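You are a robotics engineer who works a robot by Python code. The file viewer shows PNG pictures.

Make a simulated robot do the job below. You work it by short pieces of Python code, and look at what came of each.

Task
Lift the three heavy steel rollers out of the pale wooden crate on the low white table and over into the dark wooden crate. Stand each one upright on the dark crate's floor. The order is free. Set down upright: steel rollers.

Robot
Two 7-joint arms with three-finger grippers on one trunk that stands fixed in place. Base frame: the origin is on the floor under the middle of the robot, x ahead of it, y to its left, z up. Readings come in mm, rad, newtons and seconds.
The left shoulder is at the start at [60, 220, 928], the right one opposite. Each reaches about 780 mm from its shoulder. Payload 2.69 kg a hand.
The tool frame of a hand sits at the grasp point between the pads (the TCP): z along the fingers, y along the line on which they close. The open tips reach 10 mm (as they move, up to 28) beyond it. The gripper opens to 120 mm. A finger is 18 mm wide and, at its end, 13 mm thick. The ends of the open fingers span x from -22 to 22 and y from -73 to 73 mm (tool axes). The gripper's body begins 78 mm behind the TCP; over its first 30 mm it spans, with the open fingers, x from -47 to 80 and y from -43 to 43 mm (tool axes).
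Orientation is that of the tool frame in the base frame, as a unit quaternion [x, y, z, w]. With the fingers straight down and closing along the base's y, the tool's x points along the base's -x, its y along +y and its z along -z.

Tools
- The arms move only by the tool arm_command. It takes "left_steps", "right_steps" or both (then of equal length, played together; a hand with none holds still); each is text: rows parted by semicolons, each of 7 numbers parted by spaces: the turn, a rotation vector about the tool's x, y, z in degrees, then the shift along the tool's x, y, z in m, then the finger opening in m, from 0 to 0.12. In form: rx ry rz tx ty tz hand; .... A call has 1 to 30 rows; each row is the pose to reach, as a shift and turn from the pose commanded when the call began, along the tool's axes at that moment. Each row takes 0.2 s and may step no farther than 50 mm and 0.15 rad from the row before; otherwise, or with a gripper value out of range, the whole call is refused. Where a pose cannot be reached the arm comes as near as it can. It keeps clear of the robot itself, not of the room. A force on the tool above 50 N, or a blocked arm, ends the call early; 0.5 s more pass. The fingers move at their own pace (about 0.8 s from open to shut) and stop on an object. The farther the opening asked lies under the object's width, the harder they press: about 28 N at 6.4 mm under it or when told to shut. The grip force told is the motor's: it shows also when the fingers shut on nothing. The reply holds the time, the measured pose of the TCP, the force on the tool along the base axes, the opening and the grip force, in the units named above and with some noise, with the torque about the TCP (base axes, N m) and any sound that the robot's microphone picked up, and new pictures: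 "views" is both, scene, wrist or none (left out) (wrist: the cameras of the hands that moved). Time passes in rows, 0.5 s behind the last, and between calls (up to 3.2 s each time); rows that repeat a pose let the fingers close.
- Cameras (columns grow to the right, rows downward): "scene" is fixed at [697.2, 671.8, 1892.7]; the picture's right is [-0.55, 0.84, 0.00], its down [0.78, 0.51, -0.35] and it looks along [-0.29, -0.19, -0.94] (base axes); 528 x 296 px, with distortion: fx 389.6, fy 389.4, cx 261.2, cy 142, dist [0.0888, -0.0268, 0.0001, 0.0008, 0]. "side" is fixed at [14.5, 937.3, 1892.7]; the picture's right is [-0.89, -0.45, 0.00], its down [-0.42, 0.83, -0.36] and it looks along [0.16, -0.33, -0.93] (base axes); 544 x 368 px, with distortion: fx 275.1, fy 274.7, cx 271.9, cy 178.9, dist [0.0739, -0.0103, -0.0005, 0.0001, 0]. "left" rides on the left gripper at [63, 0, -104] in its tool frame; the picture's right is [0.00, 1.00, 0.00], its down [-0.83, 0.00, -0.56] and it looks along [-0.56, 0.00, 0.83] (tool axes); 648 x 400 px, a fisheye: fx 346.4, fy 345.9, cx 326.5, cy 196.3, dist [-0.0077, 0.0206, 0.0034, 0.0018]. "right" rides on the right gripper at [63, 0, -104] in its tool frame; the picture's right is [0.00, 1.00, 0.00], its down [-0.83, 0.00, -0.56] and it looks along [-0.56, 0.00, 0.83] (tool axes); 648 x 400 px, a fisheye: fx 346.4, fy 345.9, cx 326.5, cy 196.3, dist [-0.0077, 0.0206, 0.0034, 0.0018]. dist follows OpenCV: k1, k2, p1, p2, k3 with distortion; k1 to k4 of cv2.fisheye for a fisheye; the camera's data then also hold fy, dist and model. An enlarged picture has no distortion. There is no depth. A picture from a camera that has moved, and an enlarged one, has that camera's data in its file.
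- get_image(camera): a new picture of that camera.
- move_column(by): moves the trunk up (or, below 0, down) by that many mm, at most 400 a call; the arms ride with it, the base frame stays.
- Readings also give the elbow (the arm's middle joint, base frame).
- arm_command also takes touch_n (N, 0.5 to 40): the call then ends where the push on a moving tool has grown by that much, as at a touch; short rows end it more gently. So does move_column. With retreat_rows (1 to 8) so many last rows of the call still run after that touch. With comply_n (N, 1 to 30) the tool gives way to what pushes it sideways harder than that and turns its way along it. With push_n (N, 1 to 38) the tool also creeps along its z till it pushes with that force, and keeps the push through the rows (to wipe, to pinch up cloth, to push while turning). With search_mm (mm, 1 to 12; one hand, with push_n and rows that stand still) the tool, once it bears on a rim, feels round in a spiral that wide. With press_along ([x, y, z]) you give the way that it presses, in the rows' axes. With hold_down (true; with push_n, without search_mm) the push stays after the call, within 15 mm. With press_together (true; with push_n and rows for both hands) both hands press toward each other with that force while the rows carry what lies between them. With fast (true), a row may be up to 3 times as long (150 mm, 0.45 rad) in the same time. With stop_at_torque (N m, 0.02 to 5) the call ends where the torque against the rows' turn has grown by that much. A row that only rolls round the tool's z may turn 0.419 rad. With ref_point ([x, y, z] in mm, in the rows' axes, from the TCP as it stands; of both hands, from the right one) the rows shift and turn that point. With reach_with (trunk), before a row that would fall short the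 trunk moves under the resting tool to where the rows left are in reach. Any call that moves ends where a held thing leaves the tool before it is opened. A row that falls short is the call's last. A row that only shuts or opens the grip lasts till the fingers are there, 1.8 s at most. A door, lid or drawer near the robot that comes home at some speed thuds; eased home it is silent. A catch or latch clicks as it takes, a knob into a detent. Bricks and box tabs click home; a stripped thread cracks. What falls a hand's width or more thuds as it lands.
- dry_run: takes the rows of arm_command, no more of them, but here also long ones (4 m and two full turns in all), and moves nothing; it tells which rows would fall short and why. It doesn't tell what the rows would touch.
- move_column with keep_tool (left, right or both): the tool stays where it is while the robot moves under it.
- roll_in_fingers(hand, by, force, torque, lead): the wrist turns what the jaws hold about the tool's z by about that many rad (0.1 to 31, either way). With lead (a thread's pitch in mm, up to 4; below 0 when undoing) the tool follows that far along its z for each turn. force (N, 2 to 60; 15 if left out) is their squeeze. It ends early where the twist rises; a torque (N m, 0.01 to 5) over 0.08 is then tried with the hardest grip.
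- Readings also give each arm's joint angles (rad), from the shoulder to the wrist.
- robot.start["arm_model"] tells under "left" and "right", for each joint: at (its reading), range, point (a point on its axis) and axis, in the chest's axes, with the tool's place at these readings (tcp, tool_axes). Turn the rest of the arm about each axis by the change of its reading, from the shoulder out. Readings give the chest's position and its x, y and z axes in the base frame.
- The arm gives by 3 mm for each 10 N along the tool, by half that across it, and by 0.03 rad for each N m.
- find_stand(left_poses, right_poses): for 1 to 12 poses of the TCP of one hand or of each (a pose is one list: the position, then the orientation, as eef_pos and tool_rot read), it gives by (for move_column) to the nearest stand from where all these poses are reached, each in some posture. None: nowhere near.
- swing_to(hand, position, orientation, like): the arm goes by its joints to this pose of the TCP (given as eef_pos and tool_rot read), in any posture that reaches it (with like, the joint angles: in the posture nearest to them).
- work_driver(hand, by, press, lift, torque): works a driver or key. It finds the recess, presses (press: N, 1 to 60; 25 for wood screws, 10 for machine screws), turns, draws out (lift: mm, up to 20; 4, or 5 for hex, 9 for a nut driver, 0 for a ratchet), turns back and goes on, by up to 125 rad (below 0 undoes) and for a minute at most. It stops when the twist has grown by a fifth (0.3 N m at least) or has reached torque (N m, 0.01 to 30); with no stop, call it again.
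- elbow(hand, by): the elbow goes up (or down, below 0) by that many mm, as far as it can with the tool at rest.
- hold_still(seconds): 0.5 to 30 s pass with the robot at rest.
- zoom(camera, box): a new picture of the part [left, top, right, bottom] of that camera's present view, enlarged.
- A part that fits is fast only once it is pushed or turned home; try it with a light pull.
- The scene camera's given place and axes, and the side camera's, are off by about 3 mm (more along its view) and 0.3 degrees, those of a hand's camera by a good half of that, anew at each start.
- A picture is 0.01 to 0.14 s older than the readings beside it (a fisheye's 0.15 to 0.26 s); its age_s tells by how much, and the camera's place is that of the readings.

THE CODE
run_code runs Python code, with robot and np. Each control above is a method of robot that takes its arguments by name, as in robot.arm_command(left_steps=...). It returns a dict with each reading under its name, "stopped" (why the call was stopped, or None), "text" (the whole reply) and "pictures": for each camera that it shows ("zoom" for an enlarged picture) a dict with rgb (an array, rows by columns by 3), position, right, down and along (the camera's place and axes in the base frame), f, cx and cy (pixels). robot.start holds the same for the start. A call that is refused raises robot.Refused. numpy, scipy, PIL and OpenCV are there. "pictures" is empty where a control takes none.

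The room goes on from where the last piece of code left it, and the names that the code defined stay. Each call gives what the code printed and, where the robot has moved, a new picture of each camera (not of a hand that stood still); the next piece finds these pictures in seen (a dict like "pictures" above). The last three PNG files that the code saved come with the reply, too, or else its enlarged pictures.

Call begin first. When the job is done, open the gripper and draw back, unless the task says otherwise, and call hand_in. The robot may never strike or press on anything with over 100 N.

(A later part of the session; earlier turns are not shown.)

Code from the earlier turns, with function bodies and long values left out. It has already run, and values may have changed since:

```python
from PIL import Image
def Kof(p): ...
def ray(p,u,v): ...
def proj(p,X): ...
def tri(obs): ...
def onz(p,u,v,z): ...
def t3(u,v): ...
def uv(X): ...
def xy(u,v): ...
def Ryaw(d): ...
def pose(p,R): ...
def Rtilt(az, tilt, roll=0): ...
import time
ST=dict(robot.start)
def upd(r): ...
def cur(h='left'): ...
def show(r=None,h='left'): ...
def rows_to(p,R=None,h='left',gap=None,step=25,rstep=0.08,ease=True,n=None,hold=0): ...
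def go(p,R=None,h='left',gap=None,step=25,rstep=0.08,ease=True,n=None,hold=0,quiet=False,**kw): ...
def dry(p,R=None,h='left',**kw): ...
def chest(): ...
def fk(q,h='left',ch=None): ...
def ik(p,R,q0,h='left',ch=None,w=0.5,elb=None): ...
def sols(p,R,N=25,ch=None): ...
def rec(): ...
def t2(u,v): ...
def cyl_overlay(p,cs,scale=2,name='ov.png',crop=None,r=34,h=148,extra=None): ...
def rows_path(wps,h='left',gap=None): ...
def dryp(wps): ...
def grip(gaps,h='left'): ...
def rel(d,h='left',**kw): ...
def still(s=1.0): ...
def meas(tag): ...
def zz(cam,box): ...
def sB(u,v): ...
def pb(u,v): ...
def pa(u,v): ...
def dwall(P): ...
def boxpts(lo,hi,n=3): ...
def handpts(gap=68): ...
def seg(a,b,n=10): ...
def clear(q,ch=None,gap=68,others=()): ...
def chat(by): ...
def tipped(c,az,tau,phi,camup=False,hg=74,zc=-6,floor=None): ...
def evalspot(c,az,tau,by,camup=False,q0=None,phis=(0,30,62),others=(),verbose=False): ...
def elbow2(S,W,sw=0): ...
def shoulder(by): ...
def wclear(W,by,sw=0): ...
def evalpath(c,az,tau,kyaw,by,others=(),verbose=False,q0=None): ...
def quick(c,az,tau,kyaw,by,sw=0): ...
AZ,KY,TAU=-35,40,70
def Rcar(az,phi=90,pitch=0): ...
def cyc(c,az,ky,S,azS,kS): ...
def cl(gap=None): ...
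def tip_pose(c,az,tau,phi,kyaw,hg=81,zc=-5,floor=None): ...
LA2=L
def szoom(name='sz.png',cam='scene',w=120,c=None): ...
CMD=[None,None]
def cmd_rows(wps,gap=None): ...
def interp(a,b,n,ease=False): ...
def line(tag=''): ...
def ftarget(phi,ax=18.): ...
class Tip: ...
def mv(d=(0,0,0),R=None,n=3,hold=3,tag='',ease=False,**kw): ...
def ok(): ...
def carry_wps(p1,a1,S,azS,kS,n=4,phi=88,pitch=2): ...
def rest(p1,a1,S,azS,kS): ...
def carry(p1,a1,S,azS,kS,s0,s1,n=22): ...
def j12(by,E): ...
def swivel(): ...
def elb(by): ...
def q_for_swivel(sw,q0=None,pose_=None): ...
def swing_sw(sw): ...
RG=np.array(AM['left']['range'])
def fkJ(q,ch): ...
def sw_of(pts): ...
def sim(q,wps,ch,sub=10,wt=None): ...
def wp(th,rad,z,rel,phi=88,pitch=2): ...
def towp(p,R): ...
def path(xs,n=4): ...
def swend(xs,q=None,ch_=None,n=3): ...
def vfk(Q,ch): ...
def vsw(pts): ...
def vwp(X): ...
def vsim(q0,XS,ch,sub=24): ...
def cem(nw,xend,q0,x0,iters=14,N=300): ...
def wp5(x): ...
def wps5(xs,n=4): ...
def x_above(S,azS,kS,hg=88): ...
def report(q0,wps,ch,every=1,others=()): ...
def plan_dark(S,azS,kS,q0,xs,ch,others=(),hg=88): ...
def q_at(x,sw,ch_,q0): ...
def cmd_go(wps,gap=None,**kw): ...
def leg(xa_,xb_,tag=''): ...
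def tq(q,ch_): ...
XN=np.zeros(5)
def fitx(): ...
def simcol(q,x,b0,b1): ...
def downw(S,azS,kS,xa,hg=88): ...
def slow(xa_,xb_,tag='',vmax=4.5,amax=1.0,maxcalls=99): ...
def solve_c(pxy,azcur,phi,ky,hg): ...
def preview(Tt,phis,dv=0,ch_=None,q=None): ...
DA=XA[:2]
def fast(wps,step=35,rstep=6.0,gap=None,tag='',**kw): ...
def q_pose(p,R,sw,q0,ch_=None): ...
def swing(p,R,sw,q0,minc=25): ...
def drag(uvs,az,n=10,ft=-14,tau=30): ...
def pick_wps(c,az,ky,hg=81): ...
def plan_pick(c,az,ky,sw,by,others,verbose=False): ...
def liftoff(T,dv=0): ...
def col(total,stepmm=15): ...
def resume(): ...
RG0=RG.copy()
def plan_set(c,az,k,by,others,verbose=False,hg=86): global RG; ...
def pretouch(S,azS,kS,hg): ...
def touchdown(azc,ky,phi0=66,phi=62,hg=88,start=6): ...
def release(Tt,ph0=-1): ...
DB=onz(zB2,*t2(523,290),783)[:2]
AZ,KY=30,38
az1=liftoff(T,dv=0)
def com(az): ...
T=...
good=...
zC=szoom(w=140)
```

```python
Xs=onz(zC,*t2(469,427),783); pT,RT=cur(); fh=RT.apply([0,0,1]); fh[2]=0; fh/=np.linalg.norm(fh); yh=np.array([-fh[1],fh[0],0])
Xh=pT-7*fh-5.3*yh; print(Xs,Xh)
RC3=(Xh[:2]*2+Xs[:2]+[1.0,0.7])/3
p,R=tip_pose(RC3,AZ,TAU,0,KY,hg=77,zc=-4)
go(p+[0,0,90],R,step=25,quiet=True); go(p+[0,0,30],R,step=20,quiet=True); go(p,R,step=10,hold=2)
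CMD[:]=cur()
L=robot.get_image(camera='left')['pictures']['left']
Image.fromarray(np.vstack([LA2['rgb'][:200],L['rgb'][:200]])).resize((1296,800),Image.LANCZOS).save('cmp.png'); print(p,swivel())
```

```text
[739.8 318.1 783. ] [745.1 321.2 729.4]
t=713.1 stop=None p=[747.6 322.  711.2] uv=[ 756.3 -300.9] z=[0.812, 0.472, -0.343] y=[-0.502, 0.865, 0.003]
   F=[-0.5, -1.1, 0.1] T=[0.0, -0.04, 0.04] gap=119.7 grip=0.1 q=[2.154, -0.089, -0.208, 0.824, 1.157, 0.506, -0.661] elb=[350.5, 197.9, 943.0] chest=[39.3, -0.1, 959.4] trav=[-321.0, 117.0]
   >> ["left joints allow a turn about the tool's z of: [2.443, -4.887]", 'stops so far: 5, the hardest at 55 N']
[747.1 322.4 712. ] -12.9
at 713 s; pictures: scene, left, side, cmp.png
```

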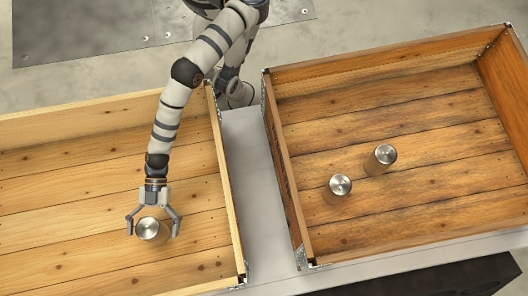

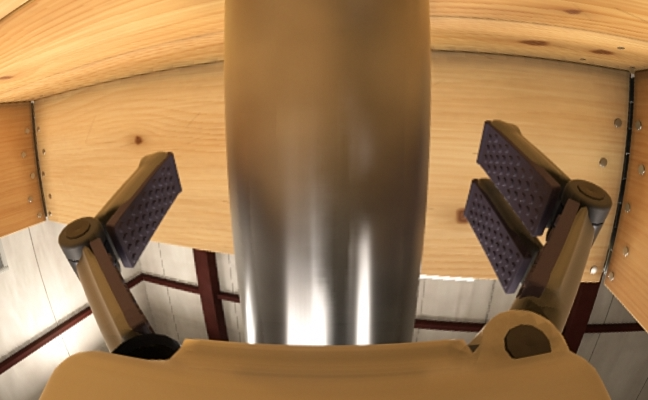

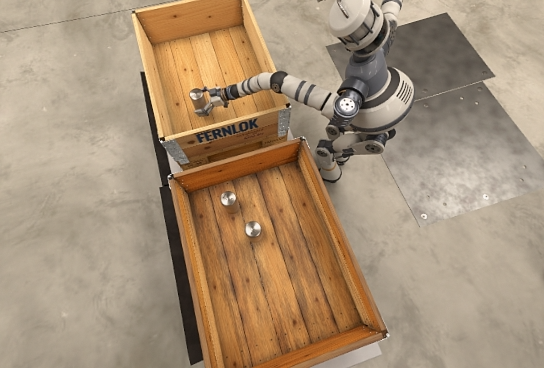

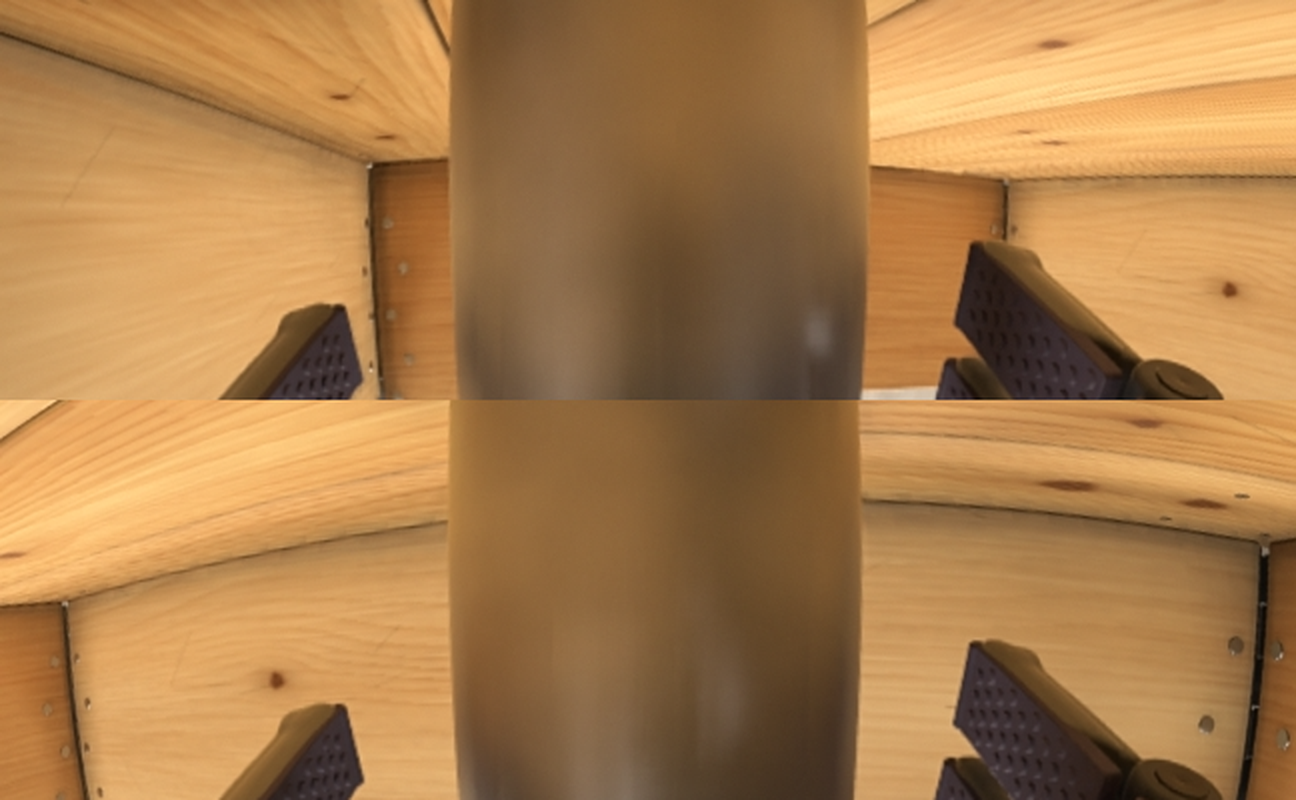

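```python
best=[]
for ky in [24,28,32,36,40]:
    qq=sim(ST['left_joint angles'],pick_wps(RC3,AZ,ky,hg=77),chest(),sub=5); best.append((min(min(list(clear(q).values())[:4]) for q in qq),ky,sw_of(fkJ(qq[-1],chest())[2])))
print(best); KY=max(best)[1]
grip([0.1,0.085,0.075,0.069,0.062,0.05,0,0,0])
T=Tip(RC3,AZ,KY,hg=77,zc=-4); T.off=CMD[0]-T.nom(0)[0]
for ph in [0,0,3,6,10,14,18,22,26,30,34,38,42,46,50,53]:
    if not T.step(ph,ft=ftarget(ph,14.5)): break
print(swivel(),ST['left_joint angles'],ST['trunk travel left (down, up)'])
szoom(w=160);
```

```text
[(13, 24, 6.9), (23, 28, 1.5), (30, 32, -3.3), (28, 36, -7.1), (19, 40, -9.7)]
t=716.0 stop=None p=[745.5 321.9 711.8] uv=[ 754.8 -299.5] z=[0.811, 0.473, -0.343] y=[-0.502, 0.865, 0.005]
   F=[-0.7, 2.7, -0.4] T=[-0.11, -0.32, -0.38] gap=66.6 grip=27.1 q=[2.159, -0.091, -0.208, 0.833, 1.152, 0.508, -0.653] elb=[348.9, 200.6, 944.5] chest=[39.1, 0.1, 959.4] trav=[-321.0, 117.0]
   >> ["left joints allow a turn about the tool's z of: [2.443, -4.887]", 'stops so far: 5, the hardest at 55 N']
[0 off=[ 0.4 -0.3  1.3]] phi=-0.2 p=[745.6 321.9 711.8] sag=[-2.  -0.3 -1.5] rot=0.3 F=[-0.4  1.4 -3.8] T=[0.32, 0.26, 0.37] gap=66.6 g=27.2 cl=[57, 48, 137, 123, 30, 448]
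[0 off=[ 0.4 -0.2  2.9]] phi=-0.1 p=[745.6 321.9 711.9] sag=[-1.9 -0.4 -3. ] rot=0.4 F=[-2.7  1.9 -9.5] T=[0.24, 0.23, 0.17] gap=66.6 g=26.8 cl=[57, 50, 136, 121, 29, 447]
[3 off=[ 0.2 -0.   3.7]] phi=2.3 p=[744.4 327.1 713.9] sag=[-1.6  0.6 -3.2] rot=0.9 F=[  1.5  -2.4 -14. ] T=[0.37, 0.33, 0.02] gap=66.6 g=27.0 cl=[58, 51, 136, 122, 30, 447]
[6 off=[ 0.3 -0.2  3.8]] phi=5.2 p=[743.8 331.3 714.5] sag=[-0.6  0.9 -4. ] rot=0.9 F=[  0.6  -3.  -15.5] T=[0.38, 0.31, 0.0] gap=66.6 g=27.0 cl=[58, 52, 136, 121, 30, 445]
[10 off=[ 0.4 -0.4  3.6]] phi=9.5 p=[741.6 335.6 717. ] sag=[-0.2  0.2 -2.7] rot=0.6 F=[  1.8   0.2 -15.3] T=[0.35, 0.18, 0.01] gap=66.6 g=27.3 cl=[60, 55, 133, 121, 30, 443]
[14 off=[ 0.5 -0.4  3.6]] phi=13.4 p=[738.9 340.5 718.7] sag=[ 0.1  0.1 -2. ] rot=0.8 F=[  0.9  -0.2 -13.9] T=[0.31, 0.24, 0.03] gap=66.6 g=26.9 cl=[62, 56, 130, 121, 31, 441]
[18 off=[ 0.5 -0.4  3.8]] phi=17.3 p=[733.8 346.4 717.1] sag=[-1.5  1.3 -4.4] rot=0.7 F=[ -1.5   2.5 -14.4] T=[0.29, 0.37, 0.0] gap=66.6 g=26.8 cl=[63, 55, 128, 122, 31, 438]
[22 off=[ 0.4 -0.2  4. ]] phi=21.2 p=[730.5 351.6 717.3] sag=[-0.8  1.9 -4.6] rot=0.8 F=[ -2.9   2.4 -14.5] T=[0.26, 0.34, -0.02] gap=66.6 g=27.0 cl=[64, 54, 125, 122, 30, 432]
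[26 off=[ 0.2 -0.1  4.2]] phi=25.7 p=[726.4 356.1 718.2] sag=[-0.4  2.1 -3.8] rot=0.5 F=[ -1.5   3.6 -15.5] T=[0.24, 0.2, -0.05] gap=66.6 g=27.1 cl=[66, 53, 122, 116, 31, 426]
[30 off=[0.1 0.2 4.4]] phi=29.3 p=[721.  358.7 717.3] sag=[-1.1  0.7 -4.3] rot=0.7 F=[ -1.6   4.1 -20.8] T=[0.25, 0.07, -0.02] gap=66.6 g=27.1 cl=[64, 50, 120, 110, 28, 419]
[34 off=[0.  0.5 3.9]] phi=33.8 p=[716.  363.2 716.9] sag=[-1.1  1.5 -3.3] rot=0.5 F=[ -1.8   3.8 -18.5] T=[0.08, 0.05, 0.01] gap=66.6 g=27.5 cl=[65, 48, 114, 102, 26, 412]
[38 off=[-0.1  0.7  3.9]] phi=37.9 p=[709.6 369.  716.1] sag=[-2.4  4.  -2.8] rot=0.3 F=[ -3.    3.6 -21.2] T=[0.12, -0.02, 0.02] gap=66.1 g=27.2 cl=[65, 46, 112, 98, 24, 407]
[42 off=[-0.3  1.   3.6]] phi=42.0 p=[704.9 370.6 712.8] sag=[-1.9  2.7 -4.2] rot=0.2 F=[ -3.4   4.2 -19.9] T=[0.07, -0.14, 0.01] gap=66.1 g=26.5 cl=[64, 43, 109, 93, 20, 401]
[46 off=[-0.6  1.3  3.8]] phi=46.3 p=[699.6 373.5 710.9] sag=[-1.8  3.  -4.2] rot=0.3 F=[ -3.1   3.6 -23.1] T=[0.04, -0.21, 0.05] gap=66.1 g=27.0 cl=[63, 41, 108, 89, 17, 398]
[50 off=[-0.8  1.5  3.7]] phi=50.2 p=[693.5 374.9 707.6] sag=[-2.6  2.1 -5. ] rot=0.7 F=[ -2.2   4.1 -24. ] T=[0.05, -0.26, 0.04] gap=66.1 g=26.7 cl=[61, 38, 105, 86, 13, 394]
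[53 off=[-0.9  1.8  3.7]] phi=53.6 p=[689.4 375.2 705.8] sag=[-2.8  0.8 -4.8] rot=0.8 F=[ -2.7   4.5 -22.2] T=[-0.03, -0.33, 0.09] gap=66.1 g=26.9 cl=[59, 36, 104, 84, 10, 392]
-4.1 [2.189, -0.016, -0.066, 1.056, 0.993, 0.895, 0.483] [-321.0, 117.0]
at 736 s; pictures: scene, left, side, sz.png
```

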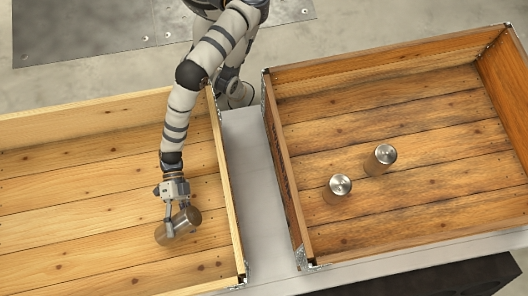

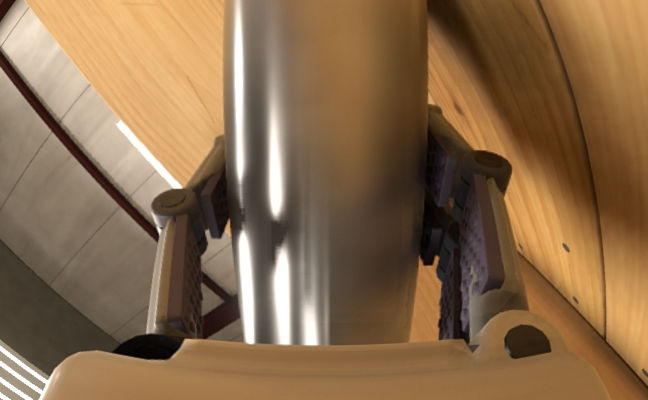

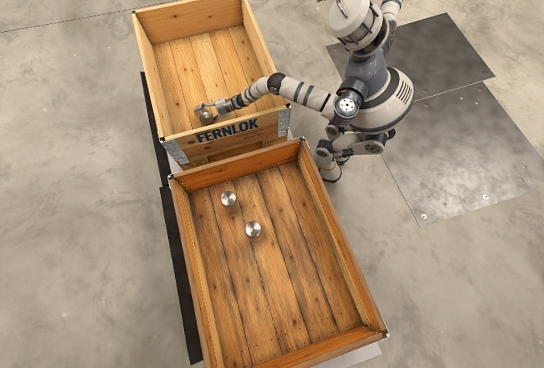

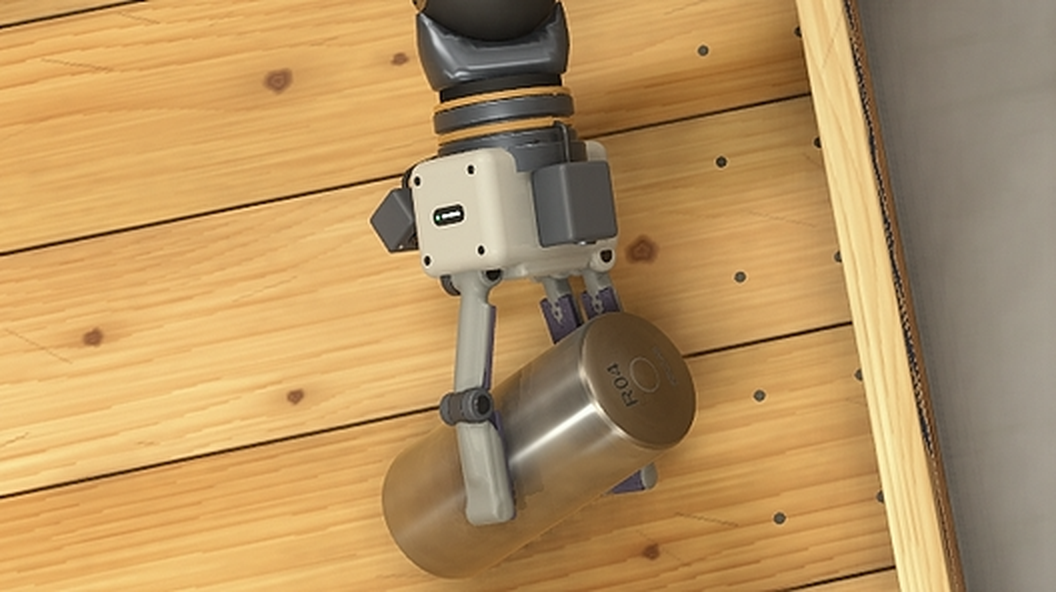

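```python
good=True
for ph in [56,58,60,62,63]:
    good=T.step(ph,ft=ftarget(ph,17.5))
    if not good: break
az1=T.az+T.ky*np.sin(np.radians(63))/np.sin(np.radians(62))
if good:
    mv([0,0,2],Rcar(az1,64),tag='up2')
    if not ST['stopped']: mv([0,0,3],Rcar(az1,65.5),tag='up5')
    if not ST['stopped']: mv([0,0,4],Rcar(az1,68),n=5,tag='up9')
    print('COM',com(az1))
    if ok(): mv([0,0,12],Rcar(az1,76,0.5),n=12,ease=True,tag='a')
    print('COM',com(az1))
    if ok(): mv([0,0,20],Rcar(az1,87,1.5),n=16,ease=True,tag='b')
    r_=ST['stopped']; print('COM',com(az1),r_)
szoom(w=140);
```

```text
[56 off=[-1.1  2.1  5.1]] phi=56.3 p=[686.5 377.6 703.4] sag=[-1.8  1.8 -6.4] rot=0.6 F=[ -1.8   3.6 -26.2] T=[0.01, -0.34, 0.09] gap=66.1 g=26.8 cl=[57, 33, 103, 83, 7, 391]
[58 off=[-1.2  2.4  6.1]] phi=57.9 p=[684.4 376.9 702.4] sag=[-1.3  0.1 -6.8] rot=0.6 F=[ -2.4   0.2 -33.2] T=[-0.09, -0.11, -0.1] gap=66.1 g=26.7 cl=[56, 33, 100, 81, 5, 389]
[60 off=[-1.4  2.4  6.4]] phi=59.7 p=[682.1 377.8 701.3] sag=[-1.1  0.4 -6.6] rot=0.7 F=[ -3.   -0.7 -31.7] T=[-0.1, -0.14, -0.09] gap=66.1 g=26.8 cl=[54, 32, 100, 81, 3, 389]
[62 off=[-1.6  2.4  7.2]] phi=61.6 p=[680.1 377.7 699.3] sag=[-0.5 -0.3 -7.7] rot=0.6 F=[ -0.6   0.7 -35. ] T=[0.1, -0.1, 0.03] gap=66.1 g=26.7 cl=[52, 31, 100, 81, 2, 389]
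[63 off=[-1.7  2.4  7.7]] phi=62.6 p=[679.  377.6 698.5] sag=[-0.4 -0.7 -8.1] rot=0.7 F=[ -0.1  -1.4 -37. ] T=[0.01, -0.12, -0.02] gap=66.1 g=26.5 cl=[51, 30, 99, 80, 2, 388]
up2 phi=63.0 p=[678.6 377.6 698.3] sag=[ -0.8  -0.7 -10.3] rot=1.2 F=[  0.   -0.2 -40.9] T=[0.2, 0.07, 0.01] gap=66.1 g=26.6 cl=[51, 30, 99, 79, 1, 388]
up5 phi=64.5 p=[677.4 379.4 699.4] sag=[ -2.    1.1 -12.2] rot=1.2 F=[  1.2   0.2 -41.7] T=[0.23, 0.13, 0.01] gap=66.1 g=26.1 cl=[54, 31, 99, 80, 4, 389]
up9 phi=67.0 p=[678.  378.9 704.3] sag=[ -1.4   0.6 -11.3] rot=1.4 F=[  0.4   0.  -41.1] T=[0.24, 0.12, -0.03] gap=66.1 g=26.5 cl=[57, 31, 97, 80, 9, 389]
COM (-5.3, -3.8)
a phi=75.3 p=[678.3 380.1 717.9] sag=[-1.1  1.8 -9.7] rot=1.1 F=[  0.8   0.  -41.1] T=[0.26, 0.18, 0.01] gap=66.1 g=26.7 cl=[60, 31, 93, 81, 24, 391]
COM (-6.8, -3.5)
b phi=86.3 p=[678.1 379.  738.6] sag=[-1.3  0.7 -9. ] rot=1.0 F=[  0.6  -1.4 -41.4] T=[0.23, 0.13, 0.04] gap=66.1 g=26.8 cl=[63, 30, 91, 86, 49, 396]
COM (-5.4, -3.5) None
at 753 s; pictures: scene, left, side, sz.png
```

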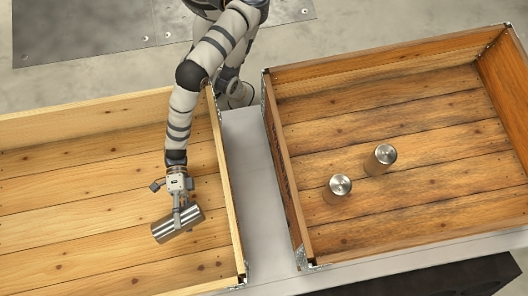

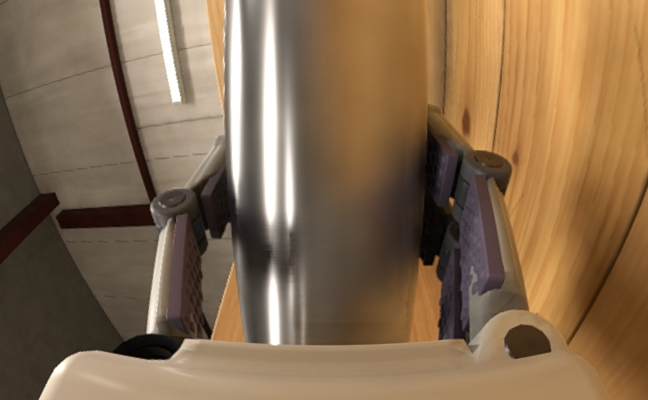

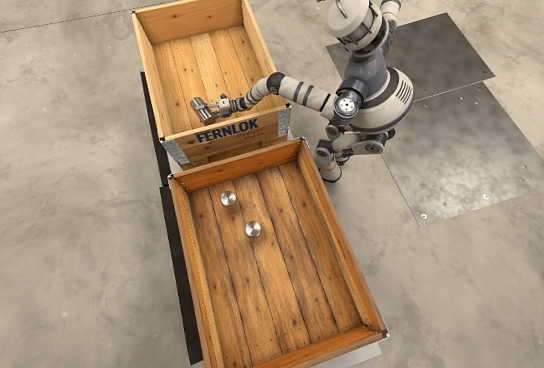

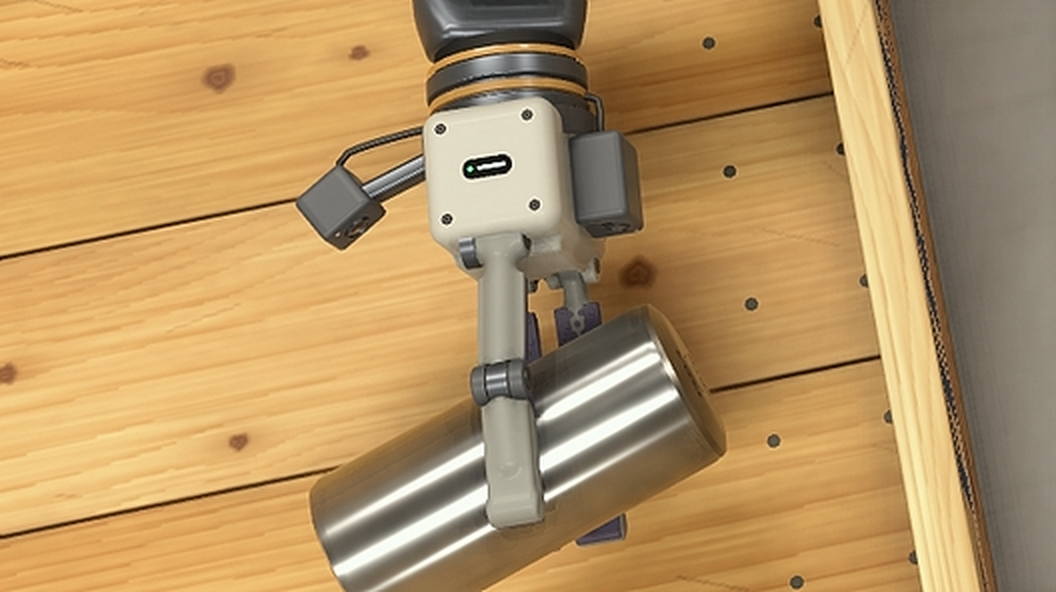

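```python
xn,e=fitx(); print(xn,e); XN[:]=xn
x1=np.array([xn[0],xn[1]-45,880,xn[3]-5,88]); x2=np.array([xn[0]+5,380,940,25,88]); x4=np.array([70,370,942,20,88.])
a=sim(ST['left_joint angles'],wps5([xn,x1],4),chest(),sub=6); print([(sw_of(fkJ(q,chest())[2]),list(clear(q).values())) for q in a])
q=simcol(a[-1],x1,21,101); print(q.round(2).tolist(),sw_of(fkJ(q,chat(101))[2]),clear(q,chat(101)))
RG[0,1]=2.72
b=report(q,wps5([x1,x2],2)+wps5([x2,x4],6),chat(101),others=[DA,DB])
def plan_set2(q,xs,c,az,k,by,others,verbose=False,hg=80):
    ch_=chat(by); xa_=x_above(c,az,k,hg); xa_[2]=920
    w=wps5([xs,xa_],3)+downw(c,az,k,xa_,hg); w.append((w[-1][0]+[0,0,120],w[-1][1]))
    qq=sim(q,w,ch_,sub=6); cs=[clear(q,ch_,others=others,gap=(110 if i>=len(qq)-2 else 68)) for i,q in enumerate(qq)]
    # the carried roller's own distance to the walls
    dr=[]
    for p,R in w[:-1]:
        ax=R.apply(Rtilt(0,TAU).inv().apply([0,0,1])); dr.append(dwall(seg(p-ax*hg,p+ax*(148-hg))).min()-34)
    if verbose:
        for q,c_ in zip(qq,cs): print('    ',q.round(2).tolist(),sw_of(fkJ(q,ch_)[2]),list(c_.values()))
    return min(int(min(dr)),min(min(v for k,v in c_.items() if k!='floor') for c_ in cs)),int(min(dr)),[sw_of(fkJ(q,ch_)[2]) for q in (qq[2],qq[7],qq[-2])],round(float(max(q[1] for q in qq)),2),round(float(min(q[3] for q in qq)),2),round(float(max(q[5] for q in qq)),2)
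out=[]
for c in [(560,520),(575,540),(550,490),(590,555)]:
    for az in [115,125,135]:
        for k in [5,15,25]:
            out.append((*plan_set2(b[-1],x4,xy(*c),az,k,101,[DA,DB]),c,az,k))
RG=RG0.copy()
out.sort(key=lambda r:-r[0])
for o in out[:10]: print(o)
```

```text
[  1.3 462.9 744.3  41.   87. ] 2.3177866820870605
[(-3.8, [93, 45, 85, 82, 92]), (-4.0, [117, 54, 78, 76, 126]), (-4.1, [126, 60, 70, 71, 160]), (-4.1, [130, 67, 70, 65, 194])]
[2.18, -0.02, -0.06, 1.37, 0.73, 1.16, 1.25] -3.7 {'upper': 195, 'fore': 67, 'neck': 70, 'hand': 65, 'floor': 194}
   [2.31, -0.0, -0.09, 1.54, 0.62, 1.16, 1.33] sw -4.7 [633.8 370.1 914.6] [203, 61, 64, 54, 224, 379]
   [2.43, 0.02, -0.12, 1.68, 0.51, 1.15, 1.39] sw -5.2 [619.7 375.7 944.6] [208, 70, 73, 66, 254, 372]
   [2.44, 0.15, -0.23, 1.7, 0.52, 1.15, 1.41] sw -6.5 [581.9 474.4 944.9] [207, 58, 61, 53, 255, 288]
   [2.46, 0.28, -0.34, 1.71, 0.52, 1.15, 1.44] sw -7.9 [526.9 564.6 945.3] [205, 71, 74, 63, 255, 209]
   [2.5, 0.4, -0.47, 1.74, 0.52, 1.15, 1.47] sw -9.4 [456.8 643.3 945.6] [204, 65, 64, 52, 255, 140]
   [2.55, 0.52, -0.61, 1.76, 0.52, 1.15, 1.5] sw -11.2 [373.8 708.  945.9] [204, 59, 62, 60, 256, 110]
   [2.6, 0.62, -0.76, 1.78, 0.52, 1.15, 1.55] sw -13.6 [280.7 756.6 946.3] [203, 86, 89, 104, 256, 108]
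   [2.67, 0.71, -0.94, 1.81, 0.52, 1.14, 1.61] sw -17.2 [180.5 787.6 946.6] [204, 132, 135, 172, 256, 108]
(30, 36, [-20.6, 1.5, 17.3], 1.98, 1.13, 1.53, (590, 555), 125, 25)
(23, 28, [-15.7, -5.1, -2.1], 1.28, 1.07, 1.48, (575, 540), 135, 25)
(21, 21, [-20.1, 2.7, 0.3], 1.4, 1.26, 1.5, (575, 540), 125, 25)
(21, 21, [-19.8, 3.0, 5.9], 1.43, 1.07, 1.5, (575, 540), 135, 15)
(13, 13, [-14.8, -3.7, -2.5], 1.24, 1.22, 1.5, (560, 520), 135, 25)
(11, 34, [-24.9, 16.1, 6.0], 1.64, 1.28, 1.46, (590, 555), 115, 25)
(10, 33, [-24.7, 16.9, 39.4], 1.68, 1.13, 1.47, (590, 555), 125, 15)
(9, 33, [-24.4, 18.1, -12.2], 1.64, 0.93, 1.48, (590, 555), 135, 5)
(8, 36, [-20.3, 0.7, 1.1], 1.48, 0.9, 1.47, (590, 555), 135, 15)
(8, 43, [-16.0, -7.4, -4.4], 1.29, 0.9, 1.45, (590, 555), 135, 25)
at 753 s; pictures: none, as the robot has not moved
```

```python
_a=np.linspace(0,2*np.pi,12,endpoint=False)
def rollpts(p,R,hg):
    Rr=R*Rtilt(0,TAU).inv()
    P=np.array([[34*np.cos(t)-4,34*np.sin(t),z] for t in _a for z in (-hg,74-hg,148-hg)]); return p+Rr.apply(P)
def plan_set2(q,xs,c,az,k,by,others,verbose=False,hg=80):
    ch_=chat(by); xa_=x_above(c,az,k,hg); xa_[2]=920
    w=wps5([xs,xa_],3)+downw(c,az,k,xa_,hg); w.append((w[-1][0]+[0,0,120],w[-1][1]))
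    qq=sim(q,w,ch_,sub=6); cs=[clear(q,ch_,others=others,gap=(110 if i>=len(qq)-2 else 68)) for i,q in enumerate(qq)]
    dr=[];dro=[]
    for p,R in w[:-1]:
        P=rollpts(p,R,hg); dr.append(dwall(P).min())
        for o in others: dro.append(np.hypot(np.maximum(np.linalg.norm(P[:,:2]-o,axis=1)-34,0),np.maximum(P[:,2]-783,0)).min())
    if verbose:
        for q,c_ in zip(qq,cs): print('    ',q.round(2).tolist(),sw_of(fkJ(q,ch_)[2]),list(c_.values()))
    m={k_:min(c_[k_] for c_ in cs) for k_ in cs[0] if k_!='floor'}; m['rw']=int(min(dr)); m['rr']=int(min(dro))
    return min(m.values()),list(m.values()),[sw_of(fkJ(q,ch_)[2]) for q in (qq[2],qq[7],qq[-2])],round(float(max(q[1] for q in qq)),2),round(float(min(q[3] for q in qq)),2)
RG[0,1]=2.72; out=[]; t0=time.time()
for by in [75,101]:
  qb=b[-1] if by==101 else simcol(b[-1],x4,101,by)
  for c in [(560,520),(560,500),(575,540),(550,530)]:
    for az in [125,135,145]:
        for k in [15,25,35]:
            out.append((*plan_set2(qb,x4,xy(*c),az,k,by,[DA,DB]),by,c,az,k))
RG=RG0.copy()
out.sort(key=lambda r:-r[0])
for o in out[:12]: print(o)
print(time.time()-t0)
```

```text
(42, [105, 79, 96, 70, 42, 45, 87], [-29.3, -15.5, -26.6], 1.12, 1.38, 75, (575, 540), 125, 35)
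(42, [112, 70, 96, 70, 42, 45, 87], [-16.0, -5.3, -9.2], 1.29, 1.25, 101, (575, 540), 125, 35)
(40, [111, 53, 65, 49, 42, 40, 87], [-31.8, -13.9, -27.3], 1.2, 1.38, 75, (575, 540), 125, 25)
(40, [117, 40, 65, 49, 42, 40, 87], [-20.1, 2.7, 0.3], 1.4, 1.26, 101, (575, 540), 125, 25)
(37, [103, 71, 108, 63, 38, 37, 83], [-25.3, -14.3, -15.9], 1.08, 1.33, 75, (560, 520), 135, 35)
(37, [108, 83, 108, 63, 38, 37, 83], [-11.4, -6.0, -3.4], 1.23, 1.18, 101, (560, 520), 135, 35)
(30, [109, 75, 81, 55, 37, 30, 83], [-28.7, -16.4, -28.7], 1.07, 1.5, 75, (560, 520), 125, 35)
(30, [118, 65, 81, 55, 37, 30, 83], [-15.1, -3.9, -11.8], 1.24, 1.37, 101, (560, 520), 125, 35)
(29, [110, 74, 80, 54, 38, 29, 83], [-28.5, -16.3, -16.6], 1.07, 1.34, 75, (560, 520), 135, 25)
(29, [119, 65, 80, 54, 38, 29, 83], [-14.8, -3.7, -2.5], 1.24, 1.22, 101, (560, 520), 135, 25)
(28, [92, 76, 119, 59, 28, 38, 97], [-23.1, -13.1, -7.6], 1.18, 1.14, 75, (550, 530), 145, 35)
(28, [91, 83, 119, 59, 28, 38, 97], [-9.3, -8.6, -0.6], 1.25, 0.96, 101, (550, 530), 145, 35)
12.206698894500732
at 753 s; pictures: none, as the robot has not moved
```

```python
OTH=[DA,DB]
good=slow(XN.copy(),x1,'lift',vmax=3.0,amax=0.8) and col(65) and slow(XN.copy(),x2,'lift',vmax=3.0,amax=0.8)
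print(good,com(XN[0]+XN[3]+20))
```

```text
lift phi=86.6 p=[668.4 372.4 784.1] sag=[-0.3 -0.8 -9.2] rot=1.3 F=[  0.2   0.3 -41.3] T=[0.24, 0.15, 0.01] gap=66.1 g=26.3 cl=[99, 46, 82, 80, 96, 393]
    sw -3.3 [2.374, -0.014, -0.054, 1.363, 0.782, 1.159, 1.206] [344.0, 218.9, 1009.2] [-321.0, 117.0]
   >> ['stops so far: 6, the hardest at 55 N', 'stopped in row 7 (left hand): the force on the tool passed its limit at 54 N (the readings are from after the stop); the commanded pose is now the measured one']
lift phi=86.0 p=[663.4 371.9 781.5] sag=[0. 0. 0.] rot=0.0 F=[  0.6   1.9 -41.9] T=[0.27, 0.16, 0.0] gap=66.1 g=26.8 cl=[101, 44, 76, 74, 92, 389]
    sw -4.6 [2.391, -0.031, -0.072, 1.405, 0.787, 1.148, 1.227] [341.8, 215.8, 1014.5] [-319.0, 119.0]
HALT
False (-6.7, -3.6)
at 759 s; hardest force stop 54 N; pictures: scene, left, side
```

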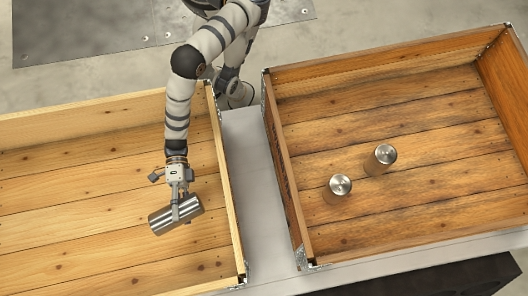

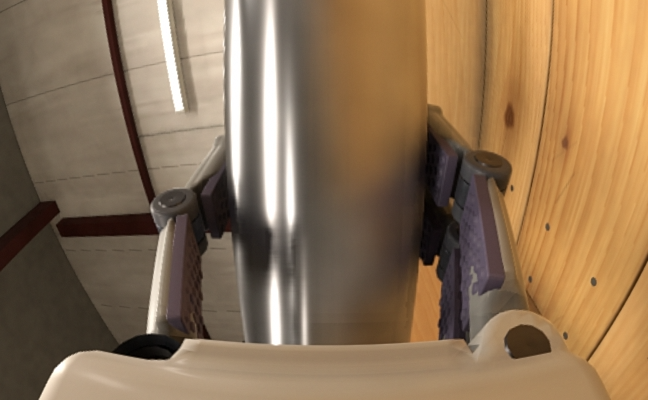

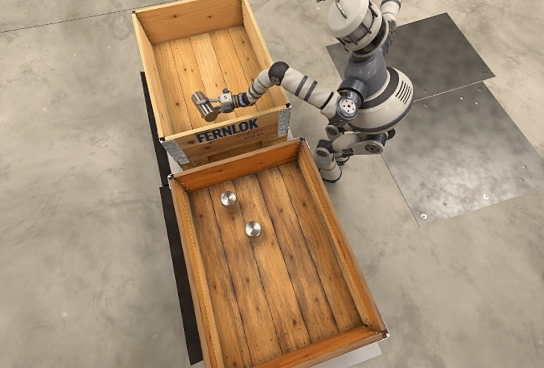

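```python
good=resume() and slow(XN.copy(),x1,'lift',vmax=3.0,amax=0.8) and col(65) and slow(XN.copy(),x2,'lift',vmax=3.0,amax=0.8)
print(good,com(XN[0]+XN[3]+20))
```

```text
still phi=86.1 p=[664.4 372.7 783.7] sag=[1.  0.8 2.2] rot=0.1 F=[ -0.2   0.8 -41.7] T=[0.24, 0.16, 0.02] gap=66.1 g=26.2 cl=[102, 45, 77, 75, 95, 389]
   x [  1.3 441.3 779.5  38.8  86.1] 7.3
trim phi=85.8 p=[664.6 372.7 783.8] sag=[1.2 0.8 2.3] rot=0.3 F=[  0.6  -0.4 -41.1] T=[0.25, 0.17, -0.01] gap=66.1 g=26.3 cl=[99, 44, 78, 76, 95, 390]
lift phi=86.2 p=[655.2 368.4 835.4] sag=[0.1 1.2 2.4] rot=0.4 F=[  0.1  -0.4 -41.5] T=[0.26, 0.17, 0.04] gap=66.1 g=26.9 cl=[123, 56, 70, 70, 146, 387]
    sw -4.8 [2.553, -0.04, -0.072, 1.555, 0.756, 1.154, 1.237] [328.1, 211.8, 1057.8] [-319.0, 119.0]
lift phi=87.2 p=[647.3 362.9 886.6] sag=[0.5 0.4 2. ] rot=0.6 F=[ -0.1  -0.2 -41.5] T=[0.25, 0.13, 0.01] gap=66.1 g=26.3 cl=[127, 71, 74, 67, 200, 391]
    sw -5.5 [2.735, -0.058, -0.077, 1.676, 0.754, 1.11, 1.236] [304.7, 206.2, 1099.3] [-319.0, 119.0]
col phi=87.2 p=[646.6 361.3 886.7] sag=[-0.2 -1.2  2.1] rot=0.7 F=[ -0.5   0.3 -41.2] T=[0.23, 0.12, -0.05] gap=66.1 g=26.9 cl=[137, 69, 72, 66, 196, 391]
    sw -5.2 [2.658, -0.054, -0.073, 1.648, 0.749, 1.127, 1.246] [311.9, 207.3, 1103.1] [-332.0, 106.0] None
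col phi=87.2 p=[648.5 362.5 887.2] sag=[ 1.7 -0.   2.6] rot=0.6 F=[  0.2   0.  -40.7] T=[0.23, 0.14, 0.0] gap=66.1 g=26.1 cl=[146, 70, 73, 67, 197, 391]
    sw -5.1 [2.599, -0.052, -0.073, 1.62, 0.749, 1.136, 1.251] [310.9, 207.6, 1102.3] [-345.0, 93.0] None
col phi=87.2 p=[646.2 364.4 887.2] sag=[-0.6  1.9  2.6] rot=0.6 F=[ -0.1  -0.4 -40.4] T=[0.19, 0.17, -0.02] gap=66.1 g=26.5 cl=[157, 69, 72, 66, 197, 391]
    sw -5.1 [2.524, -0.049, -0.073, 1.588, 0.744, 1.15, 1.262] [315.0, 206.4, 1103.7] [-358.0, 80.0] None
col phi=87.2 p=[646.1 364.  887.7] sag=[-0.7  1.5  3.1] rot=0.7 F=[  0.2   0.  -41. ] T=[0.22, 0.11, 0.01] gap=66.1 g=27.1 cl=[170, 70, 73, 66, 198, 392]
    sw -5.1 [2.44, -0.049, -0.073, 1.545, 0.745, 1.155, 1.264] [318.7, 205.7, 1107.7] [-371.0, 67.0] None
col phi=87.2 p=[645.8 362.8 887.8] sag=[-1.   0.3  3.2] rot=0.6 F=[  0.1   0.5 -40.8] T=[0.24, 0.15, 0.01] gap=66.1 g=26.8 cl=[179, 70, 73, 67, 198, 392]
    sw -5.0 [2.351, -0.047, -0.073, 1.492, 0.747, 1.159, 1.264] [316.7, 209.3, 1108.9] [-384.0, 54.0] None
lift phi=87.3 p=[632.5 369.4 916.4] sag=[-1.3 -0.7  1.8] rot=0.3 F=[  0.4   0.1 -41.3] T=[0.28, 0.13, 0.0] gap=66.1 g=27.0 cl=[184, 62, 65, 55, 226, 379]
    sw -5.5 [2.471, -0.019, -0.098, 1.646, 0.63, 1.154, 1.337] [303.5, 216.6, 1139.6] [-384.0, 54.0]
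lift phi=87.2 p=[617.5 375.9 946.4] sag=[-2.2  0.2  1.8] rot=0.4 F=[  0.    0.3 -41.2] T=[0.24, 0.15, -0.01] gap=66.1 g=26.8 cl=[186, 73, 76, 69, 258, 372]
    sw -5.2 [2.595, 0.009, -0.122, 1.775, 0.52, 1.147, 1.386] [285.7, 226.5, 1172.6] [-384.0, 54.0]
True (-6.5, -2.3)
at 786 s; pictures: scene, right, left, side
```

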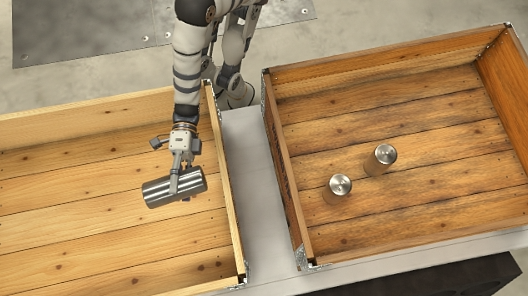

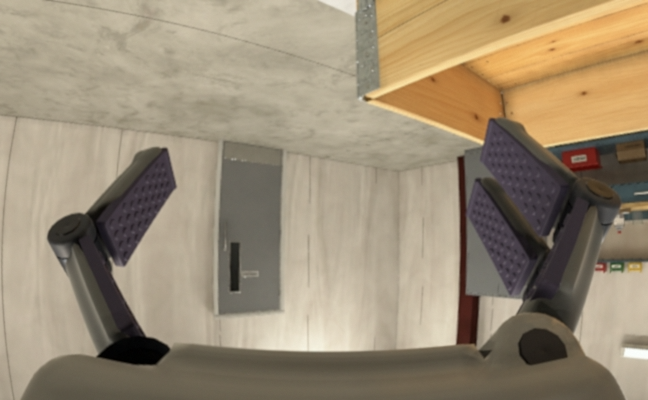

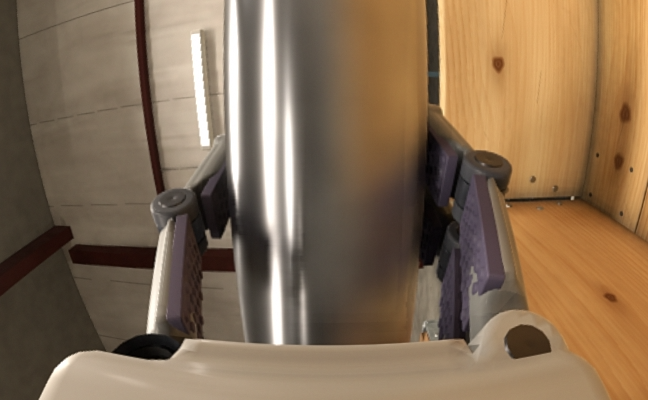

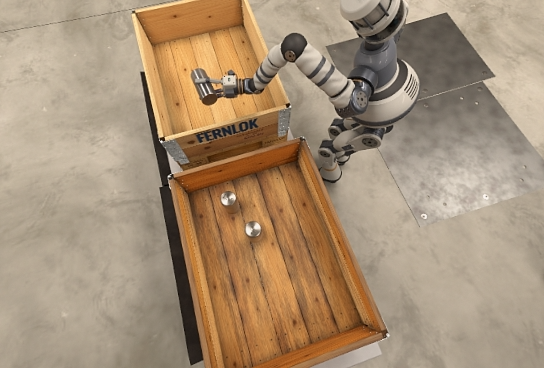

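```python
good=slow(XN.copy(),x4,'c',vmax=4.5,amax=0.9)
print(good,com(XN[0]+XN[3]+20))
S=xy(572,536); azS,kS=128,35; HG=80
by_=-ST['trunk travel left (down, up)'][0]-300
RG[0,1]=2.72; q=np.array(ST['left_joint angles']); q[0]=min(q[0],2.719)
if good: print(plan_set2(q,XN.copy(),S,azS,kS,by_,[DA,DB],True))
RG=RG0.copy()
```

```text
c phi=87.2 p=[585.9 460.5 947.9] sag=[-2.4 -0.2  3. ] rot=0.4 F=[ -0.4   0.1 -41.5] T=[0.24, 0.12, -0.03] gap=66.1 g=26.2 cl=[187, 60, 63, 55, 258, 300]
    sw -6.5 [2.588, 0.112, -0.23, 1.782, 0.52, 1.145, 1.412] [281.3, 261.0, 1175.9] [-384.0, 54.0]
c phi=87.3 p=[541.2 538.9 955.2] sag=[-3.1 -1.  10. ] rot=0.6 F=[  0.1   0.7 -41.3] T=[0.2, 0.15, -0.04] gap=66.1 g=26.3 cl=[187, 73, 76, 65, 264, 234]
    sw -7.1 [2.635, 0.218, -0.342, 1.817, 0.506, 1.133, 1.426] [272.8, 294.0, 1183.1] [-384.0, 54.0]
c phi=87.6 p=[485.2 609.2 955.4] sag=[-3.4 -1.9 10. ] rot=0.5 F=[  0.8  -1.6 -41.5] T=[0.2, 0.22, 0.04] gap=66.1 g=27.2 cl=[188, 88, 84, 64, 266, 175]
    sw -8.7 [2.649, 0.312, -0.461, 1.824, 0.508, 1.133, 1.461] [257.0, 322.5, 1185.6] [-384.0, 54.0]
c phi=87.6 p=[418.4 670.6 956.5] sag=[-4.3 -2.2 10.8] rot=0.8 F=[ -0.1  -0.1 -40.5] T=[0.16, 0.21, 0.0] gap=66.1 g=26.9 cl=[187, 71, 74, 65, 267, 128]
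    sw -9.0 [2.697, 0.415, -0.579, 1.843, 0.501, 1.133, 1.471] [237.5, 352.9, 1184.6] [-384.0, 54.0]
c phi=88.0 p=[344.5 719.7 954.9] sag=[-3.6 -3.9  8.9] rot=0.9 F=[  0.8  -0.4 -40.5] T=[0.13, 0.22, 0.02] gap=66.1 g=27.1 cl=[187, 73, 76, 78, 266, 118]
    sw -15.4 [2.697, 0.457, -0.749, 1.864, 0.51, 1.101, 1.58] [232.4, 363.8, 1181.2] [-384.0, 54.0]
c phi=87.8 p=[259.7 759.7 953.7] sag=[-7.  -2.4  7.4] rot=0.8 F=[ -0.2   0.4 -41.1] T=[0.09, 0.29, 0.0] gap=66.1 g=26.9 cl=[187, 98, 101, 118, 265, 120]
    sw -23.9 [2.648, 0.494, -0.913, 1.876, 0.529, 1.058, 1.709] [230.2, 378.1, 1174.3] [-384.0, 54.0]
c phi=88.0 p=[174.6 783.5 952.5] sag=[-5.9 -4.1  5.9] rot=1.0 F=[  1.    0.7 -41.8] T=[0.06, 0.28, 0.01] gap=66.1 g=26.9 cl=[182, 135, 138, 175, 263, 115]
    sw -30.3 [2.639, 0.559, -1.066, 1.897, 0.524, 1.023, 1.819] [225.6, 397.4, 1161.1] [-384.0, 54.0]
True (-5.9, -3.7)
     [2.55, 0.6, -1.05, 1.83, 0.9, 0.94, 1.63] -33.3 [180, 135, 138, 164, 249, 102]
     [2.53, 0.63, -1.05, 1.8, 1.27, 0.94, 1.42] -33.9 [178, 137, 141, 132, 242, 116]
     [2.56, 0.69, -1.03, 1.78, 1.6, 1.05, 1.21] -31.2 [177, 134, 126, 96, 234, 124]
     [2.44, 0.77, -0.91, 1.72, 1.6, 1.1, 1.28] -29.9 [166, 119, 109, 86, 191, 87]
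     [2.31, 0.86, -0.75, 1.63, 1.59, 1.15, 1.32] -28.1 [151, 102, 103, 86, 148, 58]
     [2.14, 0.94, -0.56, 1.51, 1.59, 1.2, 1.34] -26.2 [133, 88, 103, 86, 104, 51]
     [1.91, 1.04, -0.27, 1.35, 1.6, 1.14, 0.96] -20.2 [107, 82, 101, 72, 16, 51]
     [1.89, 1.05, -0.25, 1.32, 1.59, 1.11, 0.85] -20.2 [104, 84, 104, 74, 7, 48]
     [2.09, 1.08, -0.44, 1.37, 1.49, 0.97, 0.48] -20.0 [124, 95, 116, 88, 24, 46]
     [2.15, 1.07, -0.54, 1.36, 1.43, 0.84, 0.1] -22.2 [130, 103, 131, 115, 33, 46]
     [2.09, 1.04, -0.53, 1.32, 1.36, 0.76, -0.24] -25.1 [126, 106, 138, 125, 32, 39]
     [2.53, 0.81, -1.03, 1.59, 1.41, 0.59, -0.31] -30.9 [170, 148, 151, 125, 152, 58]
(39, [104, 82, 101, 72, 39, 44, 86], [-31.2, -20.2, -25.1], 1.08, 1.32)
at 829 s; pictures: scene, left, side
```

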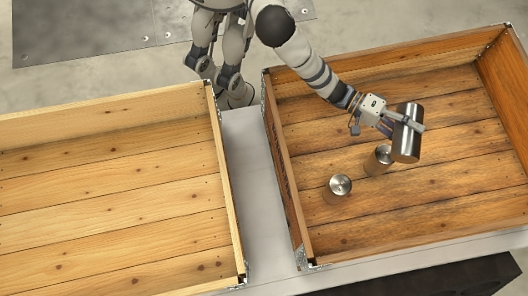

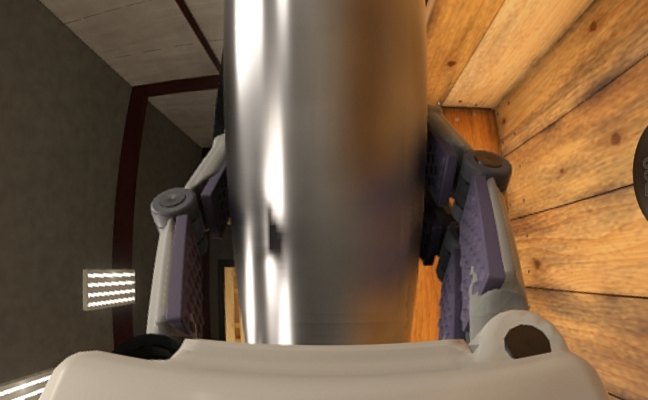

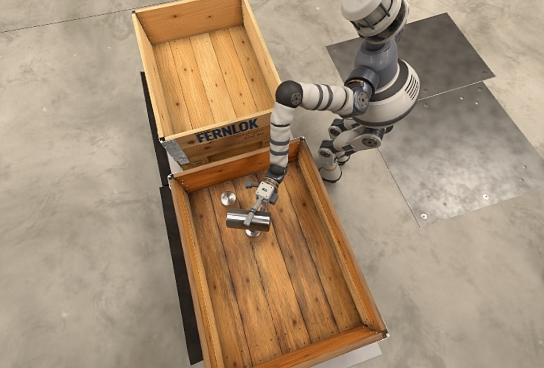

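```python
xa=x_above(S,azS,kS,HG); xa[2]=920; xl=xa.copy(); xl[2]=785
print(xa,xl)
good=slow(XN.copy(),xa,'dn',vmax=3.5,amax=0.8)
print(good, ST['stopped'])
```

```text
[ 73.7 379.7 920.   70.6  88. ] [ 73.7 379.7 785.   70.6  88. ]
dn phi=88.5 p=[118.6 781.8 947.2] sag=[-5.4 -4.   6.1] rot=1.5 F=[ -0.3   0.4 -41.2] T=[-0.04, 0.27, 0.01] gap=66.1 g=26.6 cl=[181, 139, 142, 169, 258, 110]
    sw -32.0 [2.611, 0.572, -1.077, 1.885, 0.775, 0.953, 1.709] [228.5, 396.7, 1151.8] [-384.0, 54.0]
dn phi=88.4 p=[ 65.4 766.6 939.8] sag=[-4.9 -5.3  4.2] rot=1.4 F=[ -1.1  -0.2 -40.6] T=[-0.09, 0.25, 0.0] gap=66.1 g=26.6 cl=[178, 139, 142, 145, 251, 115]
    sw -33.5 [2.581, 0.59, -1.079, 1.866, 1.065, 0.916, 1.557] [227.7, 401.6, 1148.4] [-384.0, 54.0]
dn phi=88.0 p=[ 18.6 742.6 933.7] sag=[-3.4 -4.4  3.6] rot=1.2 F=[ -0.1   0.2 -41.4] T=[-0.18, 0.2, 0.02] gap=66.1 g=27.1 cl=[177, 135, 138, 122, 245, 127]
    sw -33.2 [2.574, 0.618, -1.073, 1.85, 1.34, 0.941, 1.382] [224.0, 410.4, 1143.2] [-384.0, 54.0]
dn phi=88.0 p=[-23.3 706.6 927.5] sag=[-5.  -6.1  2.9] rot=1.3 F=[ -0.2  -0.3 -42. ] T=[-0.21, 0.18, 0.01] gap=66.1 g=26.3 cl=[177, 132, 123, 92, 239, 132]
    sw -31.1 [2.595, 0.661, -1.066, 1.831, 1.587, 1.025, 1.239] [213.2, 417.9, 1140.5] [-384.0, 54.0]
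True None
at 851 s; pictures: scene, left, side
```

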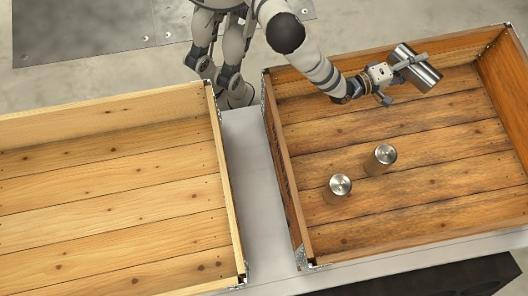

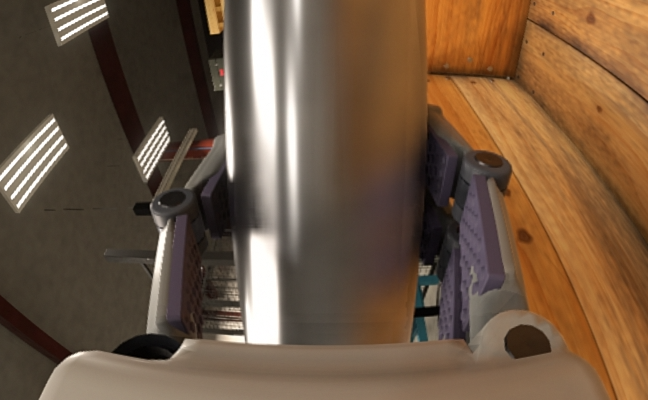

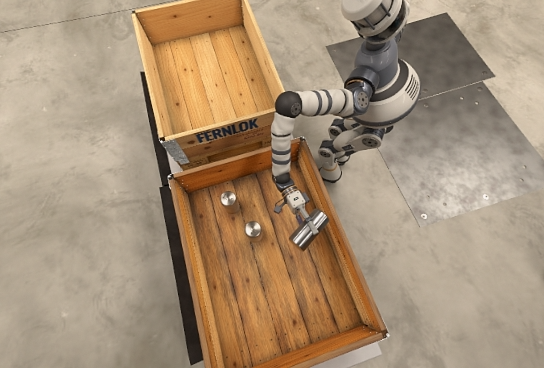

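```python
good=slow(XN.copy(),xl,'dn',vmax=3.5,amax=0.8)
print(good, ST['stopped'])
```

```text
dn phi=88.0 p=[-22.  707.3 860.2] sag=[-3.7 -5.4  3.1] rot=1.4 F=[ -0.9  -0.3 -42. ] T=[-0.21, 0.17, -0.03] gap=66.1 g=26.4 cl=[161, 109, 99, 80, 171, 77]
    sw -29.0 [2.421, 0.798, -0.862, 1.726, 1.588, 1.1, 1.333] [214.3, 442.6, 1091.6] [-384.0, 54.0]
dn phi=88.0 p=[-21.3 707.7 793.3] sag=[-3.  -5.   3.7] rot=1.4 F=[ -0.1   0.  -41. ] T=[-0.2, 0.19, 0.0] gap=66.1 g=26.4 cl=[134, 89, 98, 81, 104, 56]
    sw -25.8 [2.176, 0.929, -0.59, 1.555, 1.588, 1.185, 1.37] [202.2, 464.4, 1035.2] [-384.0, 54.0]
True None
at 863 s; pictures: scene, left, side
```

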